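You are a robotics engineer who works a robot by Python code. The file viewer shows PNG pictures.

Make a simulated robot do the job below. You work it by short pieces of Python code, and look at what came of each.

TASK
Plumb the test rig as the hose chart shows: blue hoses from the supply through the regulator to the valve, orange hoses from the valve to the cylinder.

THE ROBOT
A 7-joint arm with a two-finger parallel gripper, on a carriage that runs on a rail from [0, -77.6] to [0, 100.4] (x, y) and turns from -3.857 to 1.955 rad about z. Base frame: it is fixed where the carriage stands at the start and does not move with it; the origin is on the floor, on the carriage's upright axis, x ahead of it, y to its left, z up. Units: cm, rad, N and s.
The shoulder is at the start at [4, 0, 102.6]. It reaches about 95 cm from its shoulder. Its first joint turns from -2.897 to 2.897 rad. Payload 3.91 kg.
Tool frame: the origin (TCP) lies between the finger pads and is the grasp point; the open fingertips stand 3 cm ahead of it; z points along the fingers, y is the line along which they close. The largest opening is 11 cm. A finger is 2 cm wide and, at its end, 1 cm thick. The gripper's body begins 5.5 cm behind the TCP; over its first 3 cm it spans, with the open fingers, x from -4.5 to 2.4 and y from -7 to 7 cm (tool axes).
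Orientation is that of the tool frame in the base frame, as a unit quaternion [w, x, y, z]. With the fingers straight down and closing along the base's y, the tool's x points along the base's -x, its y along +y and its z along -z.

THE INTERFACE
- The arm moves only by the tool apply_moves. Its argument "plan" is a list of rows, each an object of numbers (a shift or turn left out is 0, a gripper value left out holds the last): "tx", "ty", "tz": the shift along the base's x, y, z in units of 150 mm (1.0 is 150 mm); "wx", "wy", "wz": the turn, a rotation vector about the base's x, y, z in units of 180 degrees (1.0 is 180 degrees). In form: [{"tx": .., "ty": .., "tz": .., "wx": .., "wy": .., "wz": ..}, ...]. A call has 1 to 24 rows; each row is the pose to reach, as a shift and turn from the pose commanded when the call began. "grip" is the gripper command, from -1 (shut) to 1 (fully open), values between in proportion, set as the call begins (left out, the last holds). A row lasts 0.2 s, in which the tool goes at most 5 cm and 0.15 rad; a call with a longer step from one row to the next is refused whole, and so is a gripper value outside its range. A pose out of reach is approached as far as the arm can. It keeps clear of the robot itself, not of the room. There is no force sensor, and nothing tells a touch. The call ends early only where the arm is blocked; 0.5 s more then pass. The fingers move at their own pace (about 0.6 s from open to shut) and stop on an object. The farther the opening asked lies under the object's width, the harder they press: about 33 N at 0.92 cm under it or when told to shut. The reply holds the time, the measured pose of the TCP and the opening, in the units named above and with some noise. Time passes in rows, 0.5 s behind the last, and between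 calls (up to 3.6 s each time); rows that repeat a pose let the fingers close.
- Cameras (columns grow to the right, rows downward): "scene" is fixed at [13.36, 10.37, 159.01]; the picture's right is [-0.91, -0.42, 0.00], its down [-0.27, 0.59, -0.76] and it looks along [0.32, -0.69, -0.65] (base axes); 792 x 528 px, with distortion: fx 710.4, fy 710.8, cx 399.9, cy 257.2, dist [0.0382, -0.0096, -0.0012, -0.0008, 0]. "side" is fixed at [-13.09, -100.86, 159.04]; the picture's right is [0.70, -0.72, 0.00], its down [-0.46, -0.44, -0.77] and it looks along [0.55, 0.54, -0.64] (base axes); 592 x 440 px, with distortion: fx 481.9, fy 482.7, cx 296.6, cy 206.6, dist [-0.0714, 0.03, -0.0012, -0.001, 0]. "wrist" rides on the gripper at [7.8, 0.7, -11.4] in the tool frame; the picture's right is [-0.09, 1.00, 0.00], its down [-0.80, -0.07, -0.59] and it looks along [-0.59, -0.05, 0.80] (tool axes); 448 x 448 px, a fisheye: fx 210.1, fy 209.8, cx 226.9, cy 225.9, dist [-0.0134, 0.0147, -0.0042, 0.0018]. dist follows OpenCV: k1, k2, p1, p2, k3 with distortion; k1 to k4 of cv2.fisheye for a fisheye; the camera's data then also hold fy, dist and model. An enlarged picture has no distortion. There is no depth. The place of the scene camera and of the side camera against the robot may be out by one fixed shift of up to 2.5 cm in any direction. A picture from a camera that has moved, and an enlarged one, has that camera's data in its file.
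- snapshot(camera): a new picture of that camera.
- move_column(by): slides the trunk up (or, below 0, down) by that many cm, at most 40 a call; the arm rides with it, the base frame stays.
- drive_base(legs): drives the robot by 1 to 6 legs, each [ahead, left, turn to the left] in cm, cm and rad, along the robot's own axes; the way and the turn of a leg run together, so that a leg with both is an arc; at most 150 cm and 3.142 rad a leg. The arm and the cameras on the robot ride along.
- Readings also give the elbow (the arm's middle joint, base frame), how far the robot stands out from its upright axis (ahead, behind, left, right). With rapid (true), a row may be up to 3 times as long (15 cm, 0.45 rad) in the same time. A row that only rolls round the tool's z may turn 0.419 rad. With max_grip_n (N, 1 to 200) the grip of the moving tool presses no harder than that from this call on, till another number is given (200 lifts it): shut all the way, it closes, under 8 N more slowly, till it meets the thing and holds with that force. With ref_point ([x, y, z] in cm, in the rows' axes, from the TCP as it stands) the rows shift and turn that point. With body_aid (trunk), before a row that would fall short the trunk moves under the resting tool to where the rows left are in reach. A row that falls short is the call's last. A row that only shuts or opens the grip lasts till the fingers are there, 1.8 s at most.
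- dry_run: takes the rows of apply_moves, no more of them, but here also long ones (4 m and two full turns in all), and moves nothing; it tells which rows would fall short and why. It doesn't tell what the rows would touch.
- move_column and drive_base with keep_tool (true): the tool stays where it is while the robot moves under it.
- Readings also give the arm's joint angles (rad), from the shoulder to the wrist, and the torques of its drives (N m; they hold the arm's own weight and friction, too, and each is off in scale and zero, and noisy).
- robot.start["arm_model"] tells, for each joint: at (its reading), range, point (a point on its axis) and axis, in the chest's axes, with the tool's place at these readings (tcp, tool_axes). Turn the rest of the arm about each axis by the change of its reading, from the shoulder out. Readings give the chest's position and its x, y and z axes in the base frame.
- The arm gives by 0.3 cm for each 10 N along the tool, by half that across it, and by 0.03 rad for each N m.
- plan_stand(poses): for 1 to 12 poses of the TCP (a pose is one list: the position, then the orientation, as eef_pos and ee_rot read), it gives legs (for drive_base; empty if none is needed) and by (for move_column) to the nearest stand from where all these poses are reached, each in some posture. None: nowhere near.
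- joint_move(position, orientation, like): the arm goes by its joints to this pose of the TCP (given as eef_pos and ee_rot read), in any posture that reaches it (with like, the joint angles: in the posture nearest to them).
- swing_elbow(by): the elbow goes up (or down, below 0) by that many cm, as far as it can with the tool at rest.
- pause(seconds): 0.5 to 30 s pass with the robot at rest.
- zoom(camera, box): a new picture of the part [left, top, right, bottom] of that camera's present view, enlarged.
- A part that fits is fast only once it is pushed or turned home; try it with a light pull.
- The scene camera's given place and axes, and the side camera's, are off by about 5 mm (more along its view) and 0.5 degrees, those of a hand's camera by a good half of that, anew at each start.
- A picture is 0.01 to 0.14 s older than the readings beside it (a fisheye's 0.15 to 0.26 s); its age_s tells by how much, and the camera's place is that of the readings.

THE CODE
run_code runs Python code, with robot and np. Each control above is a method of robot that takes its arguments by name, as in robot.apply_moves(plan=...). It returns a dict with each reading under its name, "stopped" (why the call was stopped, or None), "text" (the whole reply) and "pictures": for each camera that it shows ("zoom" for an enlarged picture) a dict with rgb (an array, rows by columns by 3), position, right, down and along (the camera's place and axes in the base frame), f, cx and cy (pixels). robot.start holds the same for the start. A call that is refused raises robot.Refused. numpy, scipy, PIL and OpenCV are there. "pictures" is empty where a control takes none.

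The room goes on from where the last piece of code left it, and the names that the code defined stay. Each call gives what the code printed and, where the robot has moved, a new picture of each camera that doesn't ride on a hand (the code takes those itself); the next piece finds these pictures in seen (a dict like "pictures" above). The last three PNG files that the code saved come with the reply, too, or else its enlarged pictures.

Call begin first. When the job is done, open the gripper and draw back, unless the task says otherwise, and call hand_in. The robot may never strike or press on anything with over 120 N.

Request:
begin()

```text
The code runs in /workdir/runs/start0.
clock: 0.0
eef_pos: [1.26, -42.46, 118.36]
ee_rot: [-0.001, 0.0, 1.0, 0.0]
width: 11.01
joint angles: [1.033, 0.084, -0.646, 1.646, 0.051, 1.429, -1.684]
joint torques: [0.7, -10.42, 0.26, -8.39, 0.07, -0.11, 0.07]
elbow: [5.27, -6.41, 140.06]
trunk travel left (down, up): [-47.1, 11.9]
robot x, y, heading: [-0.1, 0.13, -0.001]
stands out: [20.9, 20.9, 121.4, 98.6]
chest position: [0.07, -0.01, 102.51]
chest axes: [[1.0, 0.0, 0.0], [0.0, 1.0, 0.0], [0.0, 0.0, 1.0]]
at 0 s; pictures: scene, side
```

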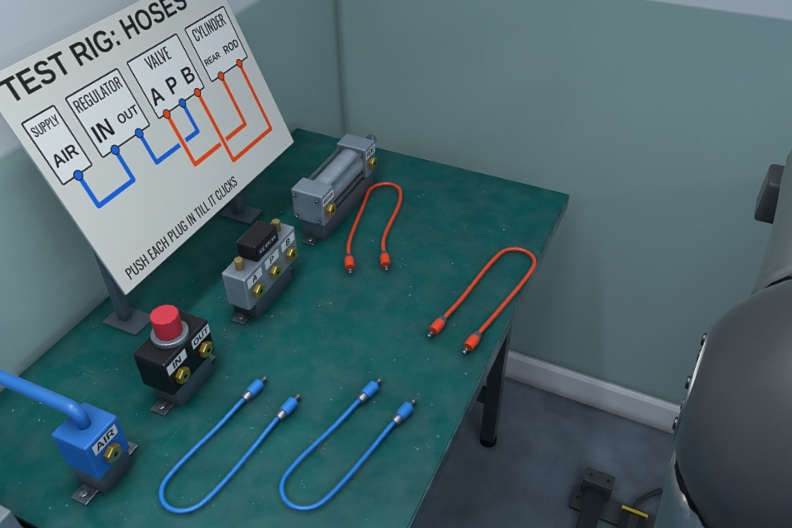

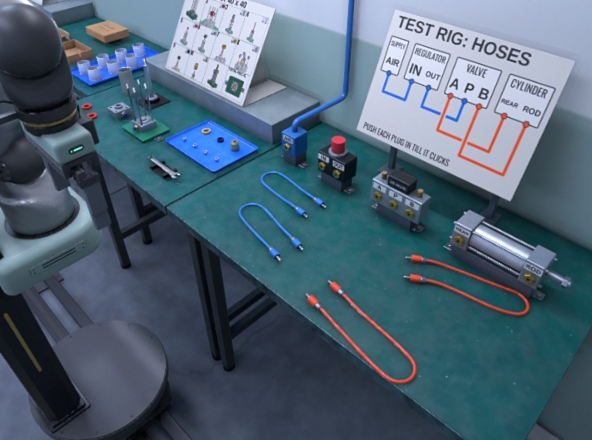

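```python
import json
from PIL import Image
print(robot.start.keys())
print(robot.start['text'])
print(robot.start['arm_model'])
for k,v in robot.start['pictures'].items():
    print(k,{a:b for a,b in v.items() if a!='rgb'})
r=robot.zoom(camera='side',box=[350,0,590,200])
Image.fromarray(r['pictures']['zoom']['rgb']).save('a.png')
print({a:b for a,b in r['pictures']['zoom'].items() if a!='rgb'}, r['pictures']['zoom']['rgb'].shape)
r=robot.zoom(camera='scene',box=[0,0,330,300])
Image.fromarray(r['pictures']['zoom']['rgb']).save('b.png')
r=robot.snapshot(camera='wrist')
Image.fromarray(r['pictures']['wrist']['rgb']).save('c.png')
print({a:b for a,b in r['pictures']['wrist'].items() if a!='rgb'})
print(r.keys())
```

```text
dict_keys(['stopped', 'text', 'clock', 'eef_pos', 'ee_rot', 'width', 'joint angles', 'joint torques', 'elbow', 'trunk travel left (down, up)', 'robot x, y, heading', 'stands out', 'chest position', 'chest axes', 'pictures', 'arm_model'])
clock: 0.0
eef_pos: [1.26, -42.46, 118.36]
ee_rot: [-0.001, 0.0, 1.0, 0.0]
width: 11.01
joint angles: [1.033, 0.084, -0.646, 1.646, 0.051, 1.429, -1.684]
joint torques: [0.7, -10.42, 0.26, -8.39, 0.07, -0.11, 0.07]
elbow: [5.27, -6.41, 140.06]
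trunk travel left (down, up): [-47.1, 11.9]
robot x, y, heading: [-0.1, 0.13, -0.001]
stands out: [20.9, 20.9, 121.4, 98.6]
chest position: [0.07, -0.01, 102.51]
chest axes: [[1.0, 0.0, 0.0], [0.0, 1.0, 0.0], [0.0, 0.0, 1.0]]
{'at': [1.03306, 0.08447, -0.64507, 1.64532, 0.05131, 1.4289, -1.68372], 'range': [[-2.86234, 2.86234], [-1.46608, 2.05949], [-2.56563, 2.56563], [0.03491, 2.56563], [-2.86234, 2.86234], [-2.00713, 2.00713], [-3.00197, 3.00197]], 'point': [[4.0, 0.0, -16.0], [4.0, 0.0, 0.0], [4.49, -0.83, 11.36], [5.23, -6.5, 37.61], [4.08, -18.39, 39.72], [1.35, -42.47, 36.25], [1.35, -42.47, 29.25]], 'axis': [[0.0, 0.0, -1.0], [0.8589, 0.5122, 0.0], [0.0432, -0.0725, 0.9964], [0.9931, -0.1053, -0.0508], [-0.1115, -0.9836, -0.1415], [0.9936, -0.1127, 0.0], [0.0, 0.0, -1.0]], 'slides': [False, False, False, False, False, False, False], 'tcp': [1.35, -42.47, 15.75], 'tool_axes': [[-1.0, 0.0001, 0.0], [0.0001, 1.0, 0.0], [0.0, 0.0, -1.0]]}
scene {'position': array([ 13.36,  10.37, 159.01]), 'right': array([-0.9066, -0.4221,  0.    ]), 'down': array([-0.2729,  0.5862, -0.7628]), 'along': array([ 0.322 , -0.6916, -0.6466]), 'f': 710.4, 'cx': 399.9, 'cy': 257.2, 'fy': 710.8, 'dist': array([ 0.0382, -0.0096, -0.0012, -0.0008,  0.    ]), 'model': 'radial', 'age_s': 0.094}
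wrist {'position': array([ -6.5 , -41.72, 129.73]), 'right': array([ 8.850e-02,  9.961e-01, -1.000e-04]), 'down': array([ 0.8019, -0.0712,  0.5932]), 'along': array([ 0.5909, -0.0526, -0.8051]), 'f': 210.1, 'cx': 226.9, 'cy': 225.9, 'fy': 209.8, 'dist': array([-0.0134,  0.0147, -0.0042,  0.0018]), 'model': 'fisheye', 'age_s': 0.227}
side {'position': array([ -13.09, -100.86,  159.04]), 'right': array([ 0.6962, -0.7179,  0.    ]), 'down': array([-0.4575, -0.4437, -0.7706]), 'along': array([ 0.5532,  0.5365, -0.6373]), 'f': 481.9, 'cx': 296.6, 'cy': 206.6, 'fy': 482.7, 'dist': array([-0.0714,  0.03  , -0.0012, -0.001 ,  0.    ]), 'model': 'radial', 'age_s': 0.094}
{'position': array([ -13.09, -100.86,  159.04]), 'right': array([ 0.6962, -0.7179,  0.    ]), 'down': array([-0.4575, -0.4437, -0.7706]), 'along': array([ 0.5532,  0.5365, -0.6373]), 'f': 1037.9, 'cx': -88.4, 'cy': 458.0, 'age_s': 0.094} (444, 592, 3)
{'position': array([ -6.5 , -41.72, 129.73]), 'right': array([ 8.850e-02,  9.961e-01, -1.000e-04]), 'down': array([ 0.8019, -0.0712,  0.5932]), 'along': array([ 0.5909, -0.0526, -0.8051]), 'f': 210.1, 'cx': 226.9, 'cy': 225.9, 'fy': 209.8, 'dist': array([-0.0134,  0.0147, -0.0042,  0.0018]), 'model': 'fisheye', 'age_s': 0.227}
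dict_keys(['stopped', 'text', 'taken', 'pictures'])
at 0 s; pictures: a.png, b.png, c.png
```

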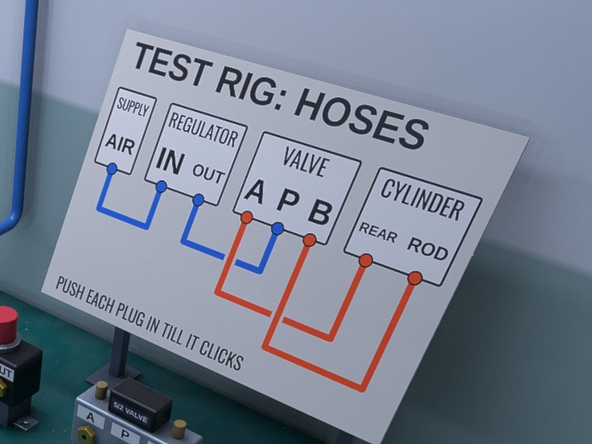

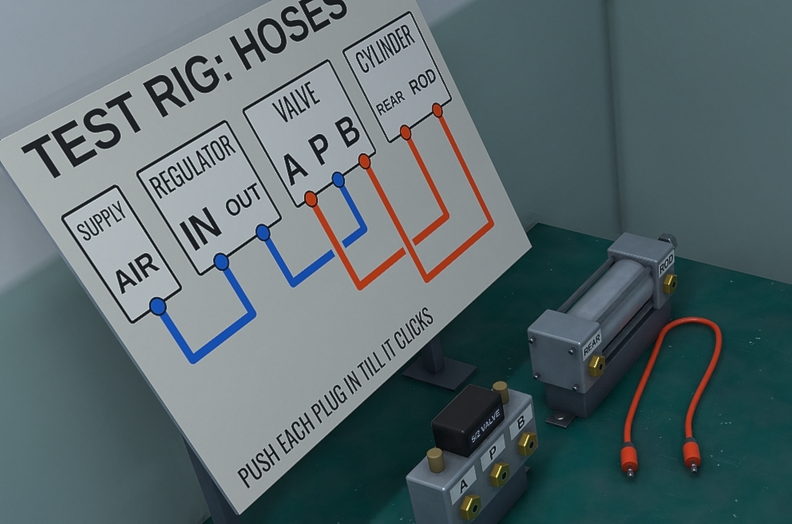

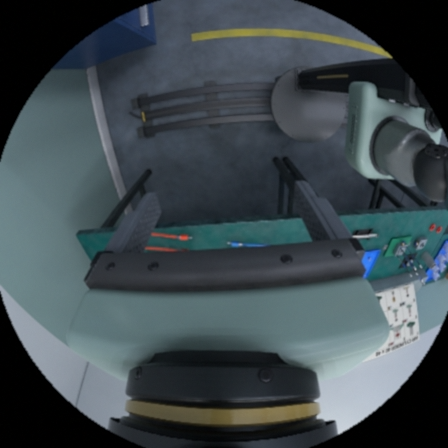

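```python
import cv2
Z={}
def zoom(cam,box,name):
    r=robot.zoom(camera=cam,box=box)
    p=r['pictures']['zoom']; Z[name]=p
    Image.fromarray(p['rgb']).save(name+'.png')
    return p
zoom('scene',[30,290,330,520],'s1')
zoom('scene',[210,120,450,330],'s2')
zoom('scene',[140,350,440,528],'s3')
```

```text
at 0 s; pictures: s1.png, s2.png, s3.png
```

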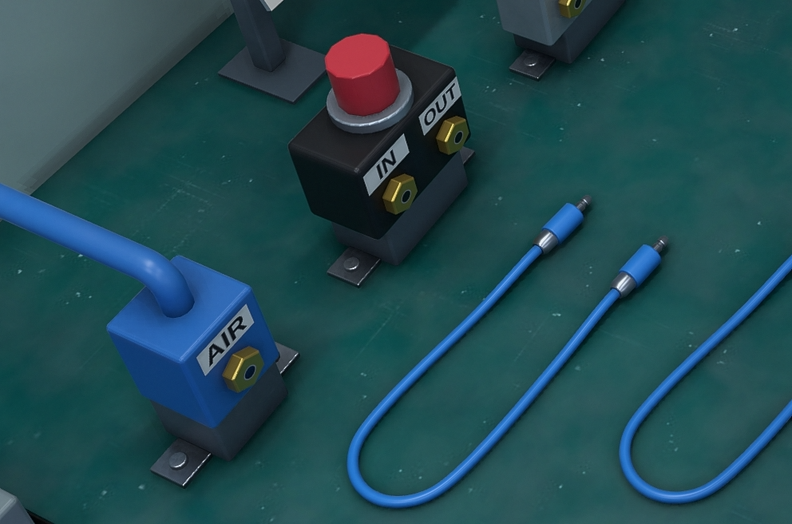

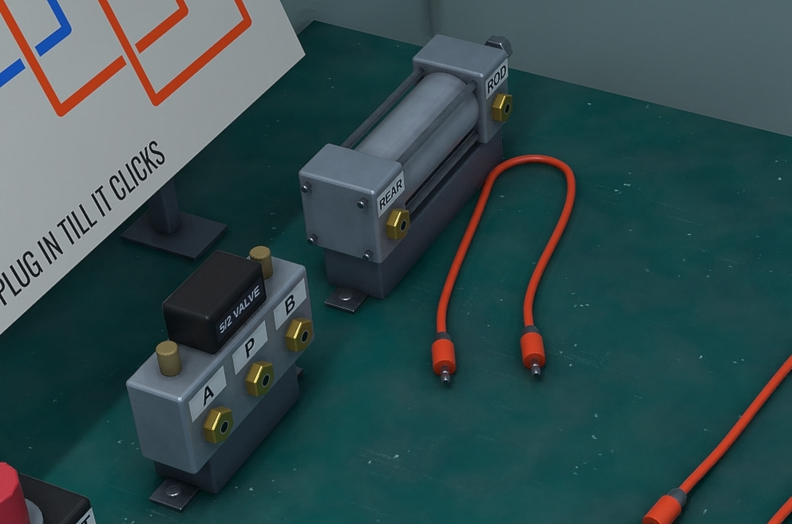

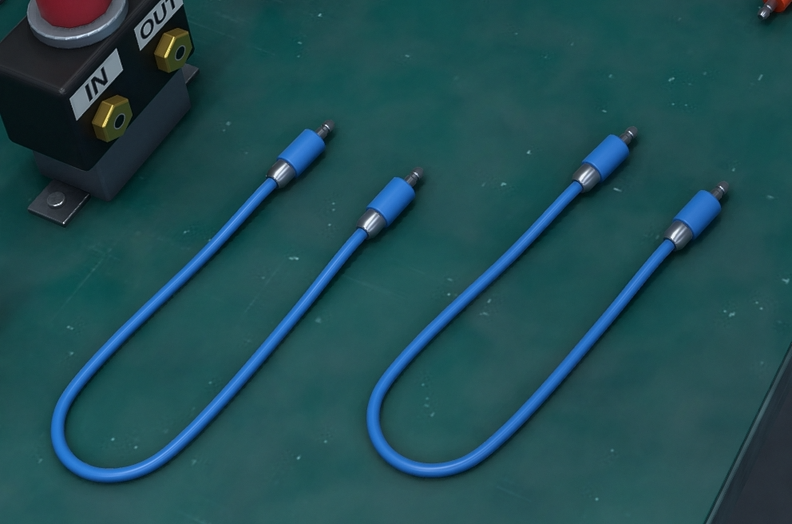

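```python
zoom('side',[225,110,385,270],'d1')
zoom('side',[360,160,580,325],'d2')
zoom('side',[280,240,480,390],'d3')
```

```text
at 0 s; pictures: d1.png, d2.png, d3.png
```

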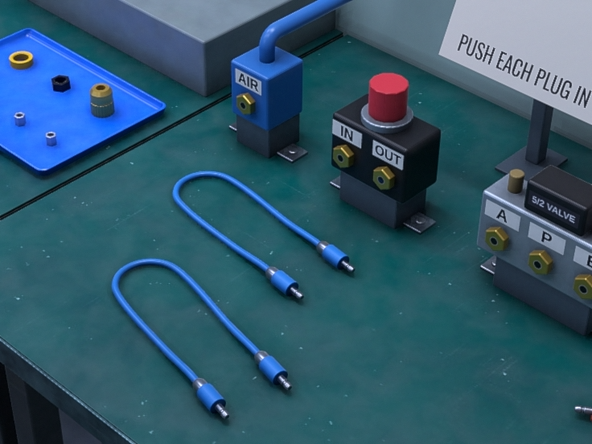

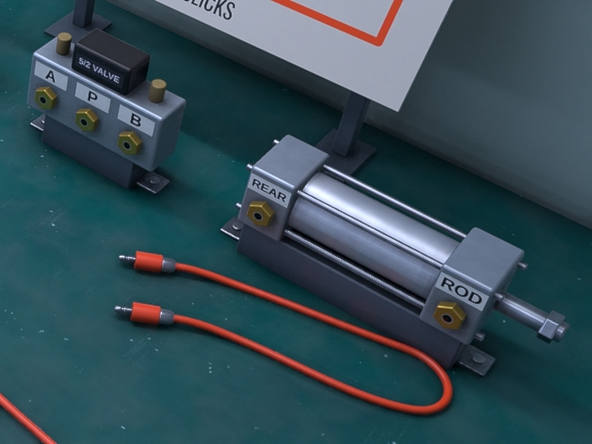

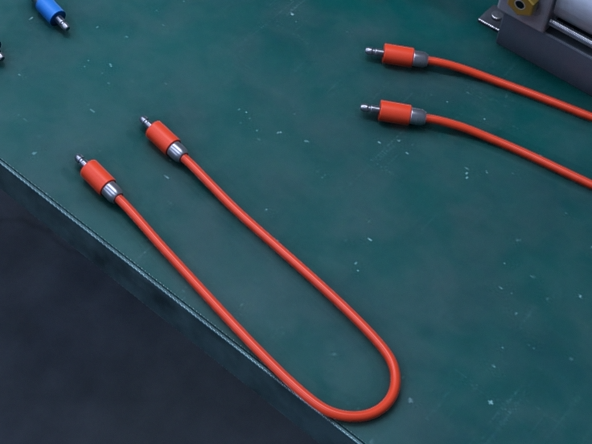

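```python
np.set_printoptions(precision=2,suppress=True,linewidth=160)
def ray(p,uv):
    u,v=uv
    fy=p.get('fy',p['f'])
    K=np.array([[p['f'],0,p['cx']],[0,fy,p['cy']],[0,0,1.]])
    if p.get('model')=='fisheye':
        x,y=cv2.fisheye.undistortPoints(np.array([[[u,v]]],float),K,np.array(p['dist'],float))[0,0]
    elif p.get('model')=='radial':
        x,y=cv2.undistortPoints(np.array([[[u,v]]],float),K,np.array(p['dist'],float))[0,0]
    else:
        x,y=(u-p['cx'])/p['f'],(v-p['cy'])/fy
    d=x*np.array(p['right'])+y*np.array(p['down'])+np.array(p['along'])
    return np.array(p['position'],float),d/np.linalg.norm(d)
def proj(p,X):
    X=np.atleast_2d(X).astype(float)-p['position']
    c=np.stack([X@p['right'],X@p['down'],X@p['along']],1)
    fy=p.get('fy',p['f'])
    K=np.array([[p['f'],0,p['cx']],[0,fy,p['cy']],[0,0,1.]])
    if p.get('model')=='fisheye':
        r=np.hypot(c[:,0],c[:,1]); th=np.arctan2(r,c[:,2]); k=p['dist']
        td=th*(1+k[0]*th**2+k[1]*th**4+k[2]*th**6+k[3]*th**8)
        s=td/np.maximum(r,1e-9)
        return np.stack([p['f']*c[:,0]*s+p['cx'],fy*c[:,1]*s+p['cy']],1)
    if p.get('model')=='radial':
        return cv2.projectPoints(c,np.zeros(3),np.zeros(3),K,np.array(p['dist'],float))[0][:,0]
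    return np.stack([p['f']*c[:,0]/c[:,2]+p['cx'],fy*c[:,1]/c[:,2]+p['cy']],1)
def tri(obs):
    A=np.zeros((3,3));b=np.zeros(3);rs=[]
    for p,uv in obs:
        o,d=ray(p,uv);M=np.eye(3)-np.outer(d,d);A+=M;b+=M@o;rs.append((o,M))
    X=np.linalg.solve(A,b)
    return X,np.array([np.linalg.norm(M@(X-o)) for o,M in rs])
def onz(p,uv,z):
    o,d=ray(p,uv);return o+d*(z-o[2])/d[2]
pts={'AIR':[('s1',(249,373)),('d1',(243,105))],
'IN':[('s1',(405,197)),('d1',(341,158))],
'OUT':[('s1',(458,137)),('d1',(382,180))],
'A':[('s2',(223,427)),('d2',(43,100))],
'P':[('s2',(264,380)),('d2',(84,122))],
'B':[('s2',(304,336)),('d2',(127,144))],
'REAR':[('s2',(403,226)),('d2',(258,215))],
'ROD':[('s2',(507,109)),('d2',(447,318))],
'b1a_tip':[('s3',(332,123)),('d1',(352,271))],
'b1a_body':[('s3',(301,152)),('d1',(335,256))],
'b1b_tip':[('s3',(421,170)),('d1',(301,299))],
'b1b_body':[('s3',(391,200)),('d1',(283,283))],
'b2a_tip':[('s3',(635,129)),('d1',(289,389))],
'b2a_body':[('s3',(605,157)),('d1',(272,369))],
'b2b_tip':[('s3',(727,184)),('d1',(226,418))],
'b2b_body':[('s3',(698,212)),('d1',(210,398))],
'o1a_tip':[('s2',(446,383)),('d2',(119,258))],
'o1a_body':[('s2',(444,355)),('d2',(149,263))],
'o1b_tip':[('s2',(537,375)),('d2',(115,308))],
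'o1b_body':[('s2',(533,349)),('d2',(146,313))],
'screwAIR':[('s1',(286,357)),('d1',(292,153))],
}
P0={}
for k,o in pts.items():
    X,e=tri([(Z[n],uv) for n,uv in o]);P0[k]=X;print(k,X,e)
sc=robot.start['pictures']['scene'];sd=robot.start['pictures']['side']
print(tri([(sc,(437,327)),(Z['d3'],(162,137))]))
print(tri([(sc,(471,342)),(Z['d3'],(97,176))]))
```

```text
AIR [ 65.14 -20.43  86.79] [0.54 0.54]
IN [ 65.23 -33.47  86.71] [0.49 0.49]
OUT [ 65.25 -38.55  86.72] [0.46 0.46]
A [ 65.25 -51.4   86.71] [0.38 0.38]
P [ 65.27 -56.01  86.73] [0.35 0.35]
B [ 65.24 -60.61  86.82] [0.4 0.4]
REAR [ 65.25 -73.54  86.76] [0.37 0.37]
ROD [ 65.27 -89.64  86.71] [0.28 0.28]
b1a_tip [ 58.39 -41.24  81.57] [0.38 0.38]
b1a_body [ 58.74 -38.82  81.72] [0.41 0.41]
b1b_tip [ 52.44 -40.52  81.53] [0.33 0.33]
b1b_body [ 52.71 -38.05  81.77] [0.33 0.33]
b2a_tip [ 43.51 -47.56  81.62] [0.3 0.3]
b2a_body [ 44.04 -45.08  81.83] [0.33 0.33]
b2b_tip [ 37.59 -46.23  81.68] [0.29 0.29]
b2b_body [ 38.13 -43.84  81.89] [0.29 0.29]
o1a_tip [ 57.99 -65.65  81.43] [0.34 0.34]
o1a_body [ 59.27 -67.88  81.57] [0.26 0.26]
o1b_tip [ 52.82 -68.74  81.58] [0.34 0.34]
o1b_body [ 54.13 -70.9   81.64] [0.3 0.3]
screwAIR [ 67.92 -24.46  81.45] [0.67 0.67]
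(array([ 40.25, -60.12,  81.72]), array([0.33, 0.33]))
(array([ 34.38, -59.23,  81.84]), array([0.23, 0.23]))
at 0 s; pictures: none, as the robot has not moved
```

```python
from scipy.spatial.transform import Rotation as Rot
def q2R(q): return Rot.from_quat([q[1],q[2],q[3],q[0]])
def R2q(R):
    x,y,z,w=R.as_quat(); return [w,x,y,z]
R_DOWN=q2R([0,0,1,0])
def ori(yaw=0,tilt=0,roll=0):
    # yaw about z (deg), tilt: fingers lean forward (deg), roll about the forward axis
    return Rot.from_euler('z',yaw,degrees=True)*Rot.from_euler('x',roll,degrees=True)*Rot.from_euler('y',-tilt,degrees=True)*R_DOWN
print(ori(0,30).as_matrix())
for uv in [(0,162),(170,280),(360,443)]: print('edge',onz(Z['d3'],uv,80.8))
for uv in [(568,195),(510,325),(412,527),(297,129)]: print('edge sc',onz(sc,uv,80.8))
def hl(p,uvs):
    X=np.array([onz(p,u,81.2) for u in uvs]);print(X[:,:2].round(1).tolist());return np.linalg.norm(np.diff(X,axis=0),axis=1).sum()
print('b1',hl(Z['s3'],[(273,183),(205,255),(130,328),(75,385),(58,425),(68,458),(105,476),(150,465),(215,405),(290,320),(364,233)]))
print('b2',hl(Z['s3'],[(578,186),(510,258),(440,322),(390,375),(374,415),(385,452),(430,470),(475,457),(540,397),(610,315),(671,245)]))
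print('o1',hl(Z['d2'],[(177,267),(220,279),(300,309),(380,340),(425,358),(447,388),(435,407),(405,408),(350,390),(270,353),(215,329),(174,318)]))
print('o2',hl(Z['d3'],[(185,157),(240,215),(310,275),(365,328),(393,370),(388,403),(355,416),(320,405),(260,355),(190,280),(120,199)]))
for k,o in {'knob':[('s1',(358,55)),('d1',(388,83))],'valvetop':[('s2',(216,283)),('d2',(110,48))],'cyltop':[('s2',(352,168)),('d2',(290,160))]}.items():
    print(k,tri([(Z[n],uv) for n,uv in o]))
print(robot.plan_stand(poses=[[60,-20,89]+R2q(ori(0,25)),[60,-90,89]+R2q(ori(0,25)),[58,-38,83]+R2q(ori(-98,25)),[59,-68,83]+R2q(ori(120,25)),[34,-59,83]+R2q(ori(82,25))]))
```

```text
[[-0.87  0.    0.5 ]
 [ 0.    1.    0.  ]
 [-0.5   0.   -0.87]]
edge [ 31.37 -52.78  80.8 ]
edge [ 32.21 -68.08  80.8 ]
edge [ 31.31 -83.78  80.8 ]
edge sc [  31.12 -103.22   80.8 ]
edge sc [ 30.27 -65.86  80.8 ]
edge sc [ 30.37 -29.54  80.8 ]
edge sc [  90.43 -102.63   80.8 ]
[[58.7, -36.6], [59.2, -31.4], [60.0, -26.4], [60.4, -22.8], [59.7, -20.8], [58.2, -19.6], [56.1, -19.6], [54.6, -20.9], [53.8, -24.7], [53.2, -30.0], [52.8, -35.9]]
b1 37.11554874609349
[[44.4, -43.1], [45.4, -37.7], [46.6, -33.0], [47.3, -29.5], [46.8, -27.3], [45.3, -25.9], [43.0, -26.0], [41.5, -27.4], [40.3, -31.4], [39.4, -36.8], [38.4, -41.8]]
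b2 37.17016306550358
[[61.2, -69.7], [62.5, -73.1], [64.2, -79.6], [65.6, -85.9], [66.3, -89.3], [64.6, -91.9], [62.2, -92.0], [60.5, -90.4], [59.2, -86.5], [58.2, -80.2], [57.3, -75.7], [56.0, -72.7]]
o1 46.48518855939206
[[40.7, -62.2], [39.4, -68.3], [38.7, -74.7], [37.9, -79.6], [36.6, -82.6], [34.5, -83.6], [32.3, -82.6], [31.5, -80.7], [31.7, -75.9], [32.9, -69.2], [34.7, -61.4]]
o2 47.27790452534756
knob (array([ 68.51, -35.97,  94.57]), array([0.45, 0.45]))
valvetop (array([ 67.72, -55.95,  93.64]), array([0.41, 0.41]))
cyltop (array([ 68.91, -73.53,  90.51]), array([0.37, 0.37]))
{'stopped': None, 'text': 'legs: [[-0.02, -52.53, 0.0]]\nby: 0.0', 'legs': [[-0.02, -52.53, 0.0]], 'by': 0.0, 'pictures': {}}
at 0 s; pictures: scene, side
```

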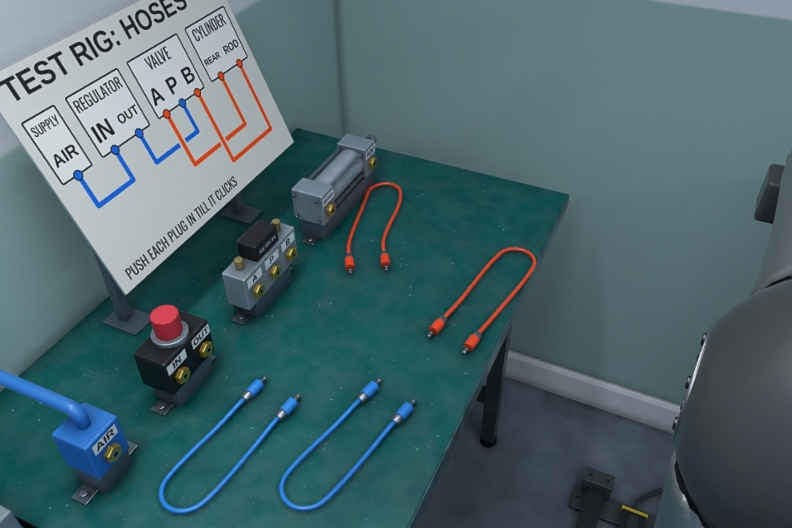

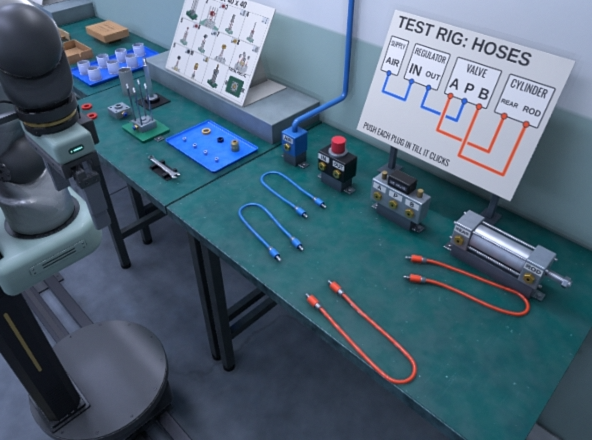

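```python
S={'p':np.array([1.28,-42.46,118.32]),'R':R_DOWN,'last':robot.start}
LOG=[]
def rows_to(wps,step=4.0,astep=0.12,ref=None):
    # wps: list of (pos,R); returns list of absolute poses
    out=[];p0,R0=S['p'],S['R']
    for p1,R1 in wps:
        p1=np.array(p1,float)
        rv=(R1*R0.inv()).as_rotvec()
        n=max(1,int(np.ceil(max(np.linalg.norm(p1-p0)/step,np.linalg.norm(rv)/astep)-1e-9)))
        for i in range(1,n+1):
            out.append((p0+(p1-p0)*i/n,Rot.from_rotvec(rv*i/n)*R0))
        p0,R0=p1,R1
    return out
def mkplan(poses):
    pl=[]
    for p,R in poses:
        d=(p-S['p'])/15;w=(R*S['R'].inv()).as_rotvec()/np.pi
        pl.append(dict(tx=float(d[0]),ty=float(d[1]),tz=float(d[2]),wx=float(w[0]),wy=float(w[1]),wz=float(w[2])))
    return pl
def status(r):
    ep=np.array(r['eef_pos']);eR=q2R(r['ee_rot'])
    print('t',r['clock'],'pos',ep,'err',ep-S['p'],'rot err',np.degrees((eR*S['R'].inv()).as_rotvec()).round(1),'w',r['width'],'q',np.array(r['joint angles']),'stopped',r['stopped'])
def run(poses,quiet=False,**kw):
    r=None
    while poses:
        ch,poses=poses[:24],poses[24:]
        r=robot.apply_moves(plan=mkplan(ch),**kw)
        S['p'],S['R']=ch[-1];S['last']=r;LOG.append((S['p'].copy(),S['R'],{k:v for k,v in r.items() if k!='pictures'}))
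        if r['stopped'] or np.linalg.norm(np.array(r['eef_pos'])-S['p'])>1.5:
            status(r);print(r['text']);raise RuntimeError('stopped or short')
    if not quiet: status(r)
    return r
def go(*wps,step=4.0,astep=0.12,**kw):
    return run(rows_to(wps,step,astep),**kw)
def dry(*wps):
    r=robot.dry_run(plan=mkplan([(np.array(p,float),R) for p,R in wps]));print(r['text'])
def wrist(name=None,scale=2):
    p=robot.snapshot(camera='wrist')['pictures']['wrist']
    if name:
        Z[name]=p;Image.fromarray(p['rgb']).resize((448*scale,448*scale),Image.BICUBIC).save(name+'.png')
    return p
dry(([25,-40,118.3],ori()),([42,-25,115],ori()))
r=go(([25,-40,118.3],ori()),([42,-25,115],ori()))
print(r['text']);print(r['pictures'].keys())
wrist('w0');
```

```text
every row is in reach
t 2.9 pos [ 42.12 -24.94 115.05] err [0.12 0.06 0.05] rot err [-0.1  0.2  0. ] w 11.01 q [ 0.4   0.16 -0.21  1.63  0.03  1.36 -0.61] stopped None
clock: 2.9
eef_pos: [42.12, -24.94, 115.05]
ee_rot: [-0.002, 0.0, 1.0, -0.001]
width: 11.01
joint angles: [0.398, 0.157, -0.206, 1.628, 0.031, 1.36, -0.607]
joint torques: [1.03, -13.79, 0.45, -8.15, 0.16, -0.12, 0.05]
elbow: [12.72, -4.2, 139.3]
joints allow a turn about the tool's z of: [3.665, -2.443]
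trunk travel left (down, up): [-47.1, 11.9]
robot x, y, heading: [-0.1, 0.13, -0.001]
stands out: [47.6, 20.9, 121.4, 98.6]
chest position: [0.05, -0.01, 102.51]
chest axes: [[1.0, 0.0, 0.0002], [0.0, 1.0, 0.0], [-0.0002, 0.0, 1.0]]
dict_keys([])
at 3 s; pictures: scene, side, w0.png
```

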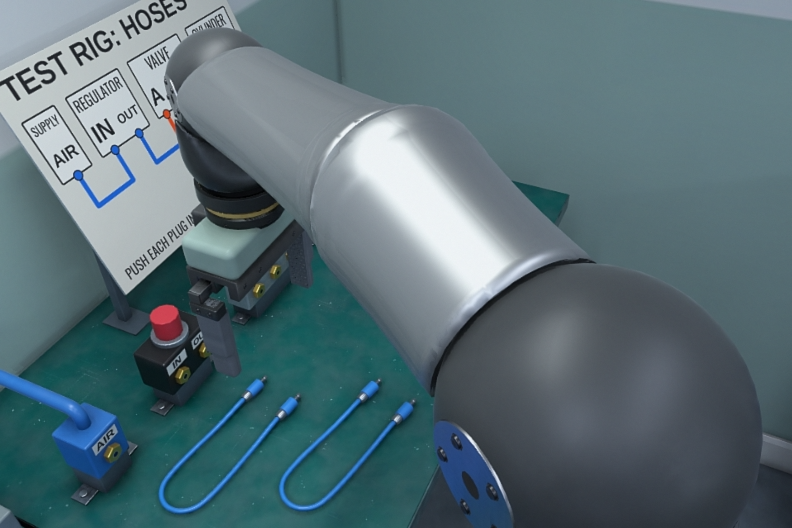

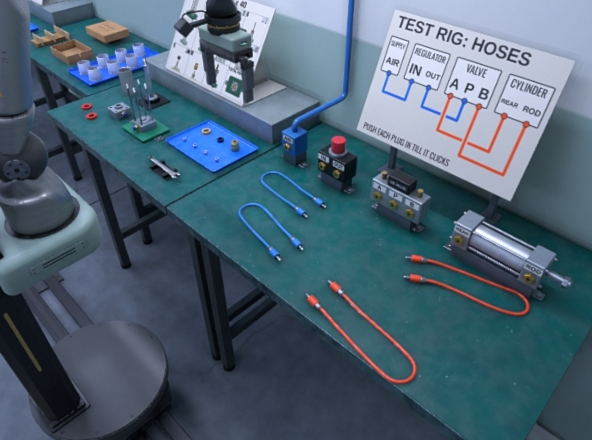

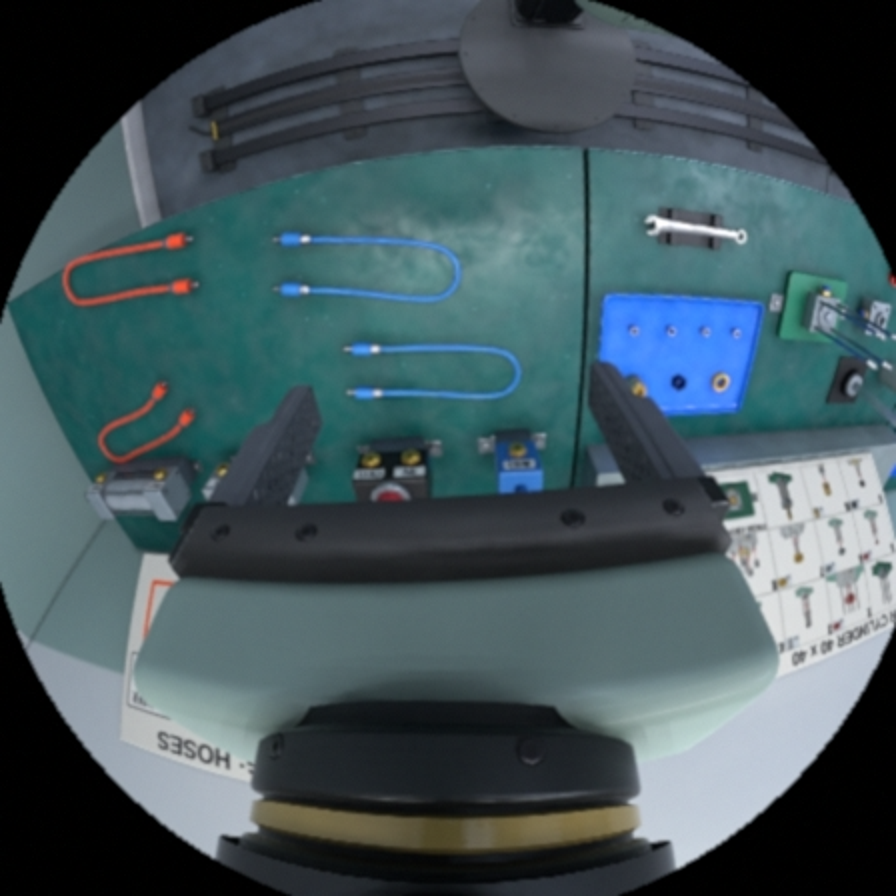

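```python
r=robot.drive_base(legs=[[0,-50,0]],keep_tool=True)
print(r['text'])
S['last']=r
p=zoom('wrist',[124,124,324,324],'wz0');print({a:b for a,b in p.items() if a!='rgb'},p['rgb'].shape)
```

```text
clock: 13.5
eef_pos: [41.91, -24.88, 115.19]
ee_rot: [0.001, -0.005, 1.0, 0.0]
width: 11.01
joint angles: [-0.26, 0.162, 0.367, 1.63, -0.059, 1.36, 0.635]
joint torques: [1.02, -12.98, 0.95, -8.64, 0.11, -0.11, -0.01]
elbow: [12.92, -46.18, 139.37]
trunk travel left (down, up): [-47.1, 11.9]
robot x, y, heading: [0.27, -50.14, 0.012]
stands out: [47.5, 20.9, 171.8, 48.4]
chest position: [0.09, -50.28, 102.53]
chest axes: [[1.0, 0.008, 0.0], [-0.008, 1.0, 0.0], [0.0, 0.0, 1.0]]
{'position': array([ 34.18, -24.19, 126.46]), 'right': array([0.08, 1.  , 0.  ]), 'down': array([ 0.8 , -0.06,  0.59]), 'along': array([ 0.59, -0.05, -0.8 ]), 'f': 392.5, 'cx': 231.5, 'cy': 228.9, 'age_s': 0.233} (448, 448, 3)
at 14 s; pictures: scene, side, wz0.png
```

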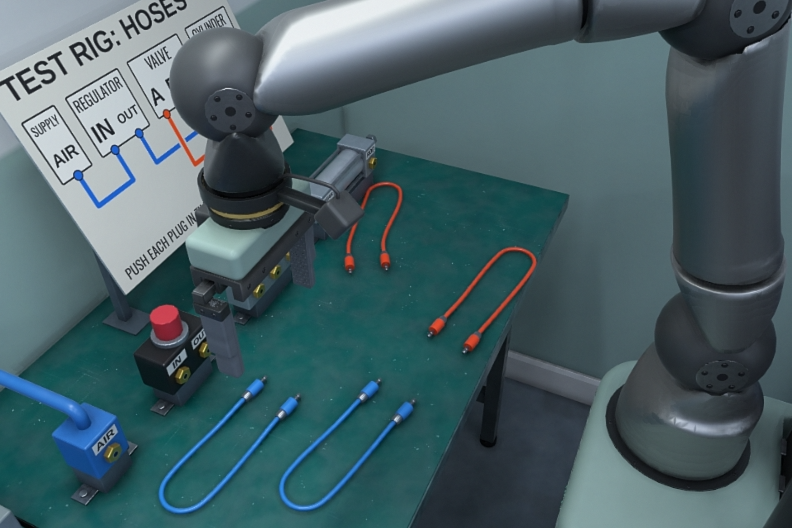

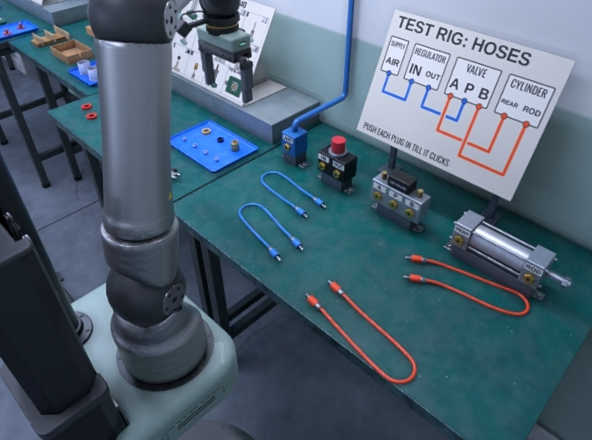

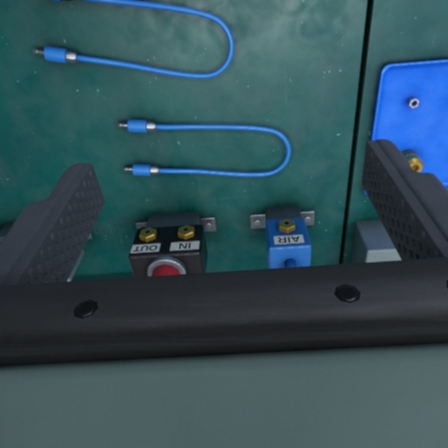

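```python
def sync(n=4):
    ps=[];Rs=[]
    for i in range(n):
        r=robot.pause(seconds=0.5);ps.append(r['eef_pos']);Rs.append(q2R(r['ee_rot']).as_quat())
    S['p']=np.mean(ps,0);S['R']=Rot.from_quat(Rs).mean();S['last']=r
    print('sync',S['p'],np.std(ps,0),np.degrees((S['R']*R_DOWN.inv()).as_rotvec()))
sync()
go(([54,-28,97],ori(0,25)))
wrist('w1')
SZ={'scene':(792,528),'side':(592,440),'wrist':(448,448)}
BASE={'scene':sc,'side':sd}
def zat(cam,X,mag=6,name=None,base=None):
    b=base if base is not None else (BASE[cam] if cam!='wrist' else wrist())
    u,v=proj(b,X)[0];W,H=SZ[cam];w,h=W/mag,H/mag
    l=float(np.clip(u-w/2,0,W-w));t=float(np.clip(v-h/2,0,H-h))
    p=robot.zoom(camera=cam,box=[l,t,l+w,t+h])['pictures']['zoom']
    if name: Z[name]=p;Image.fromarray(p['rgb']).save(name+'.png')
    return p
p=zat('wrist',P0['IN'],5,'wz1');print(proj(p,P0['IN']),p['f'])
p=zat('scene',P0['IN'],6,'sz1');print(proj(p,P0['IN']),p['f'])
```

```text
sync [ 41.94 -24.9  115.19] [0.   0.01 0.  ] [-0.   -0.11  0.57]
t 17.2 pos [ 53.91 -27.85  97.19] err [-0.09  0.15  0.19] rot err [-0.2  0.3  0.2] w 11.01 q [-0.35  0.38  0.17  1.92 -0.54  0.53  0.92] stopped None
[[238.82 236.05]] 959.1
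[[394.53 261.85]] 4236.6
at 17 s; pictures: scene, side, w1.png, wz1.png, sz1.png
```

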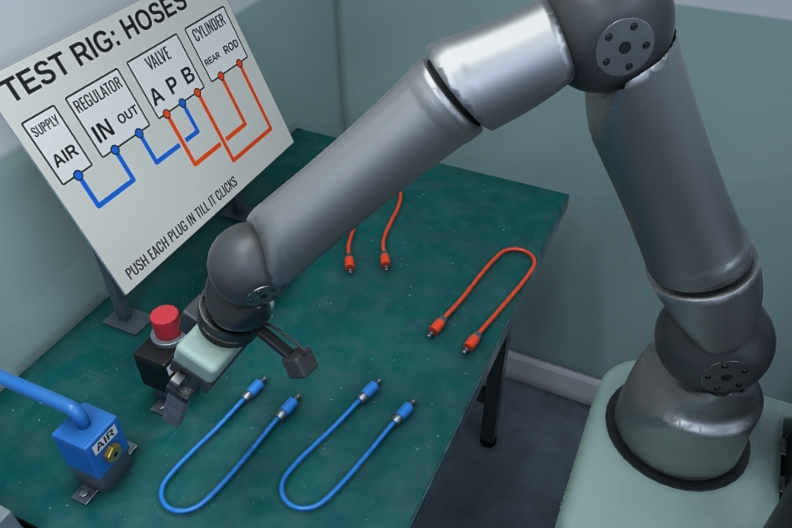

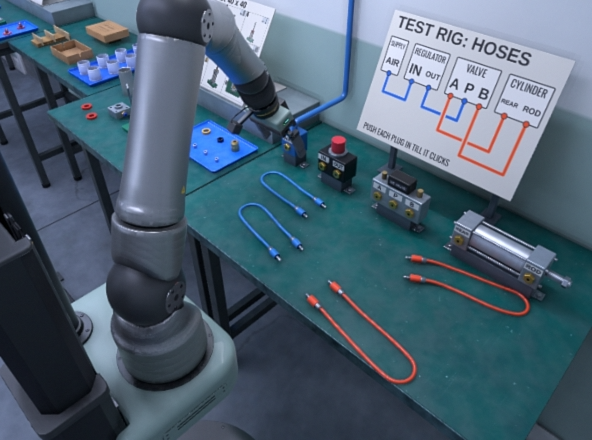

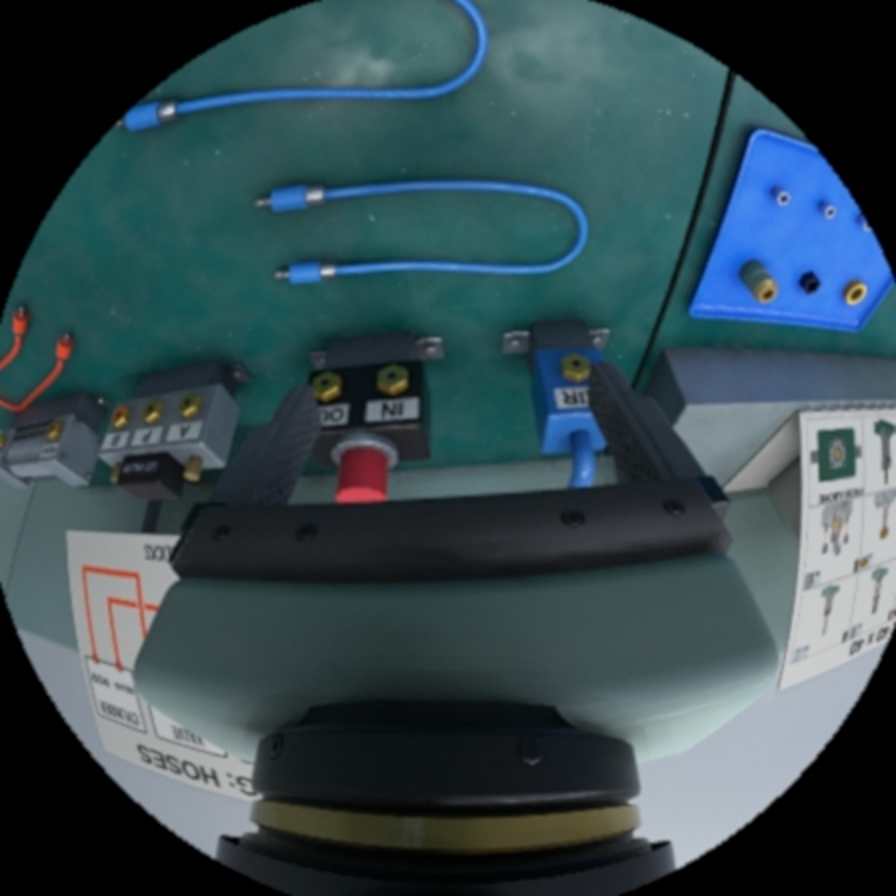

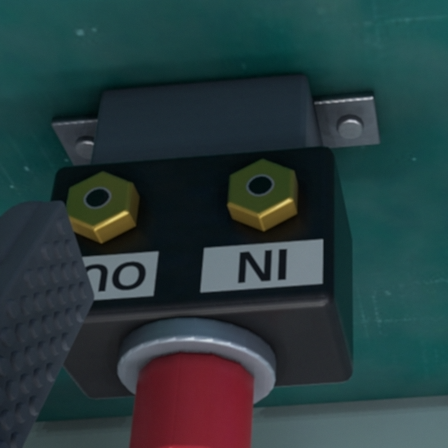

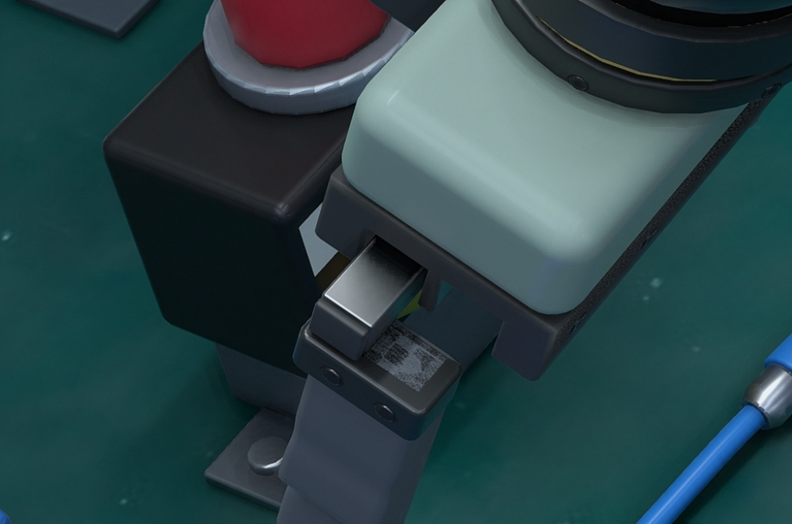

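```python
from scipy import ndimage as ndi
def holes(p):
    im=p['rgb'];hsv=cv2.cvtColor(cv2.GaussianBlur(im,(0,0),0.8),cv2.COLOR_RGB2HSV)
    m=(hsv[...,0]>=14)&(hsv[...,0]<=45)&(hsv[...,1]>90)&(hsv[...,2]>35)
    h=ndi.binary_fill_holes(m)&~m
    lab,n=ndi.label(h);out=[]
    g=im.astype(float).mean(2)
    for i in range(1,n+1):
        mk=lab==i
        if mk.sum()<40: continue
        c=cv2.findContours(mk.astype(np.uint8),cv2.RETR_EXTERNAL,cv2.CHAIN_APPROX_NONE)[0][0]
        (u,v),(a,b),an=cv2.fitEllipse(c)
        fill=mk.sum()/(np.pi*(a+1)*(b+1)/4)
        if 0.88<fill<1.12 and g[int(round(v)),int(round(u))]<60:
            vv,uu=np.nonzero(mk);out.append((uu.mean(),vv.mean(),max(a,b)+1))
    return out
print(holes(Z['wz1']))
PN=['AIR','IN','OUT','A','P','B','REAR','ROD']
Pest={k:P0[k]+np.array([-0.5,0.5,-1.0]) for k in PN}
OBS=[]
def collect(names,tag):
    b=wrist();r=S['last'];tiles=[]
    for k in names:
        u,v=proj(b,Pest[k])[0]
        if not(60<u<390 and 40<v<232): continue
        p=zat('wrist',Pest[k],6,base=b);hs=holes(p);pr=proj(p,Pest[k])[0]
        if not hs: print(k,'none');continue
        h=min(hs,key=lambda h:np.hypot(h[0]-pr[0],h[1]-pr[1]))
        dist=np.linalg.norm(Pest[k]-p['position']);e=np.hypot(h[0]-pr[0],h[1]-pr[1])*dist/p['f']
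        print(tag,k,np.round(h,1),'off cm',round(e,2))
        if e<2.2: OBS.append(dict(k=k,p=p,uv=h[:2],d=h[2],pos=np.array(r['eef_pos']),R=q2R(r['ee_rot']),tag=tag,q=r['joint angles']))
collect(PN,0)
for i,(p,R) in enumerate([([57,-21,92],ori(0,25)),([57,-35,92],ori(0,25)),([54,-45,95],ori(0,35)),([57,-56,92],ori(0,25))]):
    go((p,R));S['last']=robot.pause(seconds=0.5);collect(PN,i+1)
for k in PN:
    o=[(x['p'],x['uv']) for x in OBS if x['k']==k]
    if len(o)>1: X,e=tri(o);print(k,X,X-P0[k],e)
```

```text
[(np.float64(259.8485342019544), np.float64(184.44788273615634), 32.2231330871582), (np.float64(96.5985533453888), np.float64(197.5732368896926), 31.38180923461914)]
0 AIR [212.4 229.1  36.1] off cm 0.5
0 IN [245.3 221.   38. ] off cm 0.48
0 OUT [254.2 224.1  34.3] off cm 0.52
0 A [265.6 228.4  24.6] off cm 0.59
0 P [270.1 228.3  22.3] off cm 0.66
t 18.2 pos [ 57.08 -20.91  92.15] err [0.08 0.09 0.15] rot err [ 0.  0. -0.] w 11.01 q [-0.49  0.59  0.11  1.73 -0.61  0.54  1.07] stopped None
AIR none
1 IN [ 50.  227.6  40.3] off cm 5.64
1 OUT [252.2 214.   34. ] off cm 0.64
t 20.0 pos [ 56.93 -35.25  91.83] err [-0.07 -0.25 -0.17] rot err [0.1 0.  0.1] w 11.01 q [-0.22  0.46  0.12  1.97 -0.57  0.35  0.83] stopped None
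2 AIR [210.1 219.1  36.4] off cm 1.18
2 IN [232.4 199.4  48.5] off cm 0.7
2 OUT [241.9 197.9  49.5] off cm 0.66
2 A [243.1 206.6  35.6] off cm 0.86
2 P [247.3 208.1  30.7] off cm 1.06
2 B [253.5 207.9  25.1] off cm 1.33
t 21.6 pos [ 53.94 -45.12  95.03] err [-0.06 -0.12  0.03] rot err [ 0.1  0.1 -0.3] w 11.01 q [-0.25  0.27 -0.13  2.22 -0.73  0.06  0.86] stopped None
3 AIR [190.2 246.6  25.5] off cm 1.71
3 IN [217.6 234.2  34.9] off cm 0.97
3 OUT [227.9 226.7  38.9] off cm 0.83
3 A [246.7 224.8  40.7] off cm 0.43
3 P [248.7 228.2  35. ] off cm 0.44
3 B [252.9 229.1  30.6] off cm 0.52
3 REAR [263.9 233.4  20.8] off cm 0.85
t 23.2 pos [ 56.99 -56.26  91.95] err [-0.01 -0.26 -0.05] rot err [ 0.   0.3 -0. ] w 11.01 q [ 0.51  0.45  0.44  2.03 -0.45  0.29  0.26] stopped None
4 OUT [215.5 227.2  33.4] off cm 1.75
4 A [237.2 209.9  45.9] off cm 0.83
4 P [243.3 203.9  50.5] off cm 0.67
B none
4 REAR [252.4 212.7  33.2] off cm 0.63
AIR [ 63.64 -19.85  85.98] [-1.5   0.58 -0.81] [0.15 0.16 0.02]
IN [ 63.92 -32.61  85.75] [-1.31  0.86 -0.96] [0.11 0.16 0.06]
OUT [ 63.82 -37.58  85.81] [-1.42  0.97 -0.92] [0.15 0.03 0.17 0.06 0.05]
A [ 63.89 -50.47  85.73] [-1.36  0.93 -0.98] [0.21 0.24 0.09 0.05]
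P [ 63.93 -55.09  85.71] [-1.34  0.92 -1.02] [0.22 0.25 0.09 0.06]
B [ 63.49 -59.46  85.93] [-1.75  1.14 -0.89] [0.12 0.12]
REAR [ 63.7  -72.42  85.91] [-1.55  1.12 -0.84] [0.03 0.03]
at 24 s; pictures: scene, side, 066_zoom.png, 067_zoom.png, 068_zoom.png
```

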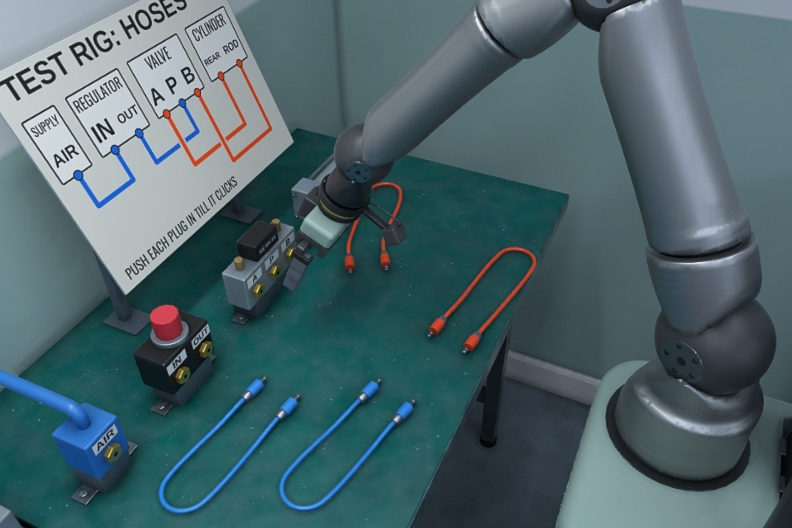

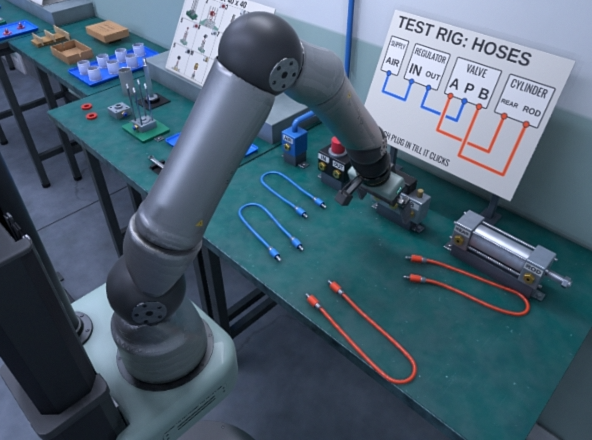

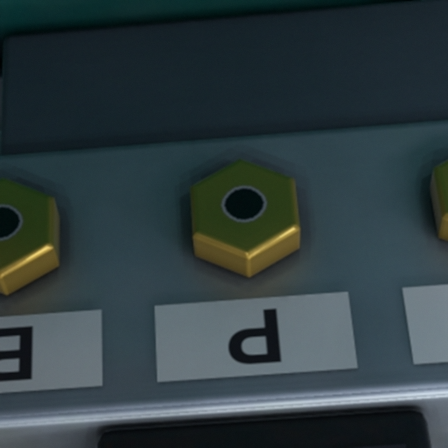

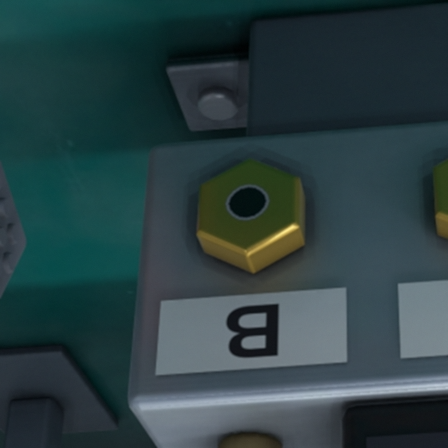

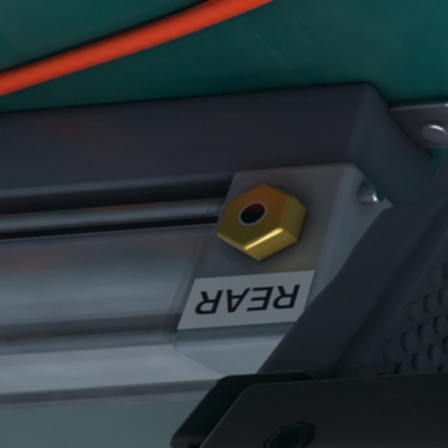

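```python
def holes(p,dexp):
    im=cv2.GaussianBlur(p['rgb'],(0,0),0.7).astype(float);g=im.mean(2);out=[]
    for th in (28,36,45,55):
        lab,n=ndi.label(g<th)
        for i,sl in enumerate(ndi.find_objects(lab),1):
            hh,ww=sl[0].stop-sl[0].start,sl[1].stop-sl[1].start
            if not(0.55*dexp<max(hh,ww)<1.3*dexp) or min(hh,ww)<4: continue
            mk=ndi.binary_fill_holes(lab==i)
            c=cv2.findContours(mk.astype(np.uint8),cv2.RETR_EXTERNAL,cv2.CHAIN_APPROX_NONE)[0][0]
            if len(c)<8: continue
            (u,v),(a,b),an=cv2.fitEllipse(c)
            fill=mk.sum()/(np.pi*(a+1)*(b+1)/4)
            if not 0.9<fill<1.1: continue
            ring=ndi.binary_dilation(mk,iterations=int(0.45*dexp*min(a,b)/max(a,b))+3)&~ndi.binary_dilation(mk,iterations=int(0.15*dexp)+1)
            if ring.sum()==0: continue
            col=im[ring].mean(0)
            if col[2]>0.75*col[1]: continue
            vv,uu=np.nonzero(mk)
            if all(np.hypot(o[0]-uu.mean(),o[1]-vv.mean())>5 for o in out): out.append((uu.mean(),vv.mean(),max(a,b)+1))
    return out
Pest={k:P0[k]+np.array([-1.35,0.92,-0.98]) for k in PN}
def find_hole(p,k,tol=1.2):
    pr=proj(p,Pest[k])[0];dist=(Pest[k]-p['position'])@p['along']
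    hs=holes(p,0.68*p['f']/dist)
    if not hs: return None
    h=min(hs,key=lambda h:np.hypot(h[0]-pr[0],h[1]-pr[1]))
    e=np.hypot(h[0]-pr[0],h[1]-pr[1])*dist/p['f']
    return (h,e,h[2]*dist/p['f']) if e<tol else None
new=[]
for o in OBS:
    f=find_hole(o['p'],o['k'])
    print(o['tag'],o['k'],np.round(o['uv'],1),None if f is None else (np.round(f[0],1),round(f[1],2),round(f[2],2)))
    if f: o['uv']=f[0][:2];o['d']=f[0][2];new.append(o)
OBS=new
def collect(names,tag):
    b=wrist();r=S['last'];s=''
    for k in names:
        u,v=proj(b,Pest[k])[0]
        if not(60<u<390 and 40<v<232): continue
        p=zat('wrist',Pest[k],6,base=b);f=find_hole(p,k)
        if f: OBS.append(dict(k=k,p=p,uv=f[0][:2],d=f[0][2],pos=np.array(r['eef_pos']),R=q2R(r['ee_rot']),tag=tag,q=r['joint angles']));s+=' %s %.2f'%(k,f[1])
    print(tag,s)
go(([53,-56,98],ori(0,15)))
r=robot.move_column(by=-14,keep_tool=True);print(r['text'])
sync(2)
```

```text
0 AIR [212.4 229.1] (array([212.8, 229.1,  25.3]), np.float64(0.36), np.float64(0.66))
0 IN [245.3 221. ] (array([245.2, 221. ,  26.3]), np.float64(0.15), np.float64(0.64))
0 OUT [254.2 224.1] (array([254.4, 224. ,  23.5]), np.float64(0.17), np.float64(0.64))
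0 A [265.6 228.4] (array([265.5, 228.5,  17.5]), np.float64(0.26), np.float64(0.7))
0 P [270.1 228.3] (array([269.8, 228.2,  14.6]), np.float64(0.3), np.float64(0.68))
1 OUT [252.2 214. ] (array([252.3, 214.2,  23.3]), np.float64(0.02), np.float64(0.69))
2 AIR [210.1 219.1] (array([210.1, 218.9,  25.7]), np.float64(0.2), np.float64(0.73))
2 IN [232.4 199.4] (array([232.4, 199.3,  35.5]), np.float64(0.17), np.float64(0.67))
2 OUT [241.9 197.9] (array([240.5, 197.5,  32.9]), np.float64(0.16), np.float64(0.63))
2 A [243.1 206.6] (array([243.2, 207. ,  25.4]), np.float64(0.27), np.float64(0.71))
2 P [247.3 208.1] (array([247.3, 208.1,  21.9]), np.float64(0.3), np.float64(0.73))
2 B [253.5 207.9] (array([253.6, 207.5,  18.2]), np.float64(0.34), np.float64(0.74))
3 AIR [190.2 246.6] (array([189.3, 245.7,  14.6]), np.float64(0.17), np.float64(0.69))
3 IN [217.6 234.2] (array([217.6, 234.1,  24. ]), np.float64(0.08), np.float64(0.67))
3 OUT [227.9 226.7] (array([228. , 226.5,  27.4]), np.float64(0.07), np.float64(0.66))
3 A [246.7 224.8] (array([246.8, 224.9,  28.9]), np.float64(0.08), np.float64(0.68))
3 P [248.7 228.2] (array([248.6, 228.3,  25.3]), np.float64(0.07), np.float64(0.66))
3 B [252.9 229.1] (array([252.7, 229.1,  22.3]), np.float64(0.02), np.float64(0.67))
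3 REAR [263.9 233.4] (array([263.8, 233.2,  14.4]), np.float64(0.05), np.float64(0.69))
4 OUT [215.5 227.2] (array([215.5, 227.3,  23. ]), np.float64(0.21), np.float64(0.75))
4 A [237.2 209.9] (array([237.1, 209.9,  34.9]), np.float64(0.06), np.float64(0.69))
4 P [243.3 203.9] (array([243.6, 203.5,  36.5]), np.float64(0.05), np.float64(0.69))
4 REAR [252.4 212.7] (array([252.1, 213.3,  25.1]), np.float64(0.01), np.float64(0.73))
t 24.5 pos [ 52.93 -56.23  97.82] err [-0.07 -0.23 -0.18] rot err [-0.1  0.2 -0.1] w 11.01 q [ 0.65  0.33  0.6   2.   -0.28  0.63  0.11] stopped None
clock: 27.2
eef_pos: [52.98, -56.27, 97.9]
ee_rot: [0.128, 0.001, 0.992, -0.001]
width: 11.01
joint angles: [0.723, 0.161, 0.651, 1.768, -0.093, 0.988, -0.04]
joint torques: [0.6, -11.65, 1.52, -8.24, 0.01, -0.45, 0.13]
elbow: [12.24, -54.38, 125.97]
trunk travel left (down, up): [-33.1, 25.9]
robot x, y, heading: [0.27, -50.14, 0.012]
stands out: [55.7, 20.9, 171.8, 48.4]
chest position: [0.08, -50.23, 88.72]
chest axes: [[1.0, 0.008, 0.0], [-0.008, 1.0, 0.0], [0.0, 0.0, 1.0]]
sync [ 52.95 -56.25  97.91] [0.02 0.03 0.05] [ -0.11 -14.7   -0.11]
at 28 s; pictures: scene, side
```

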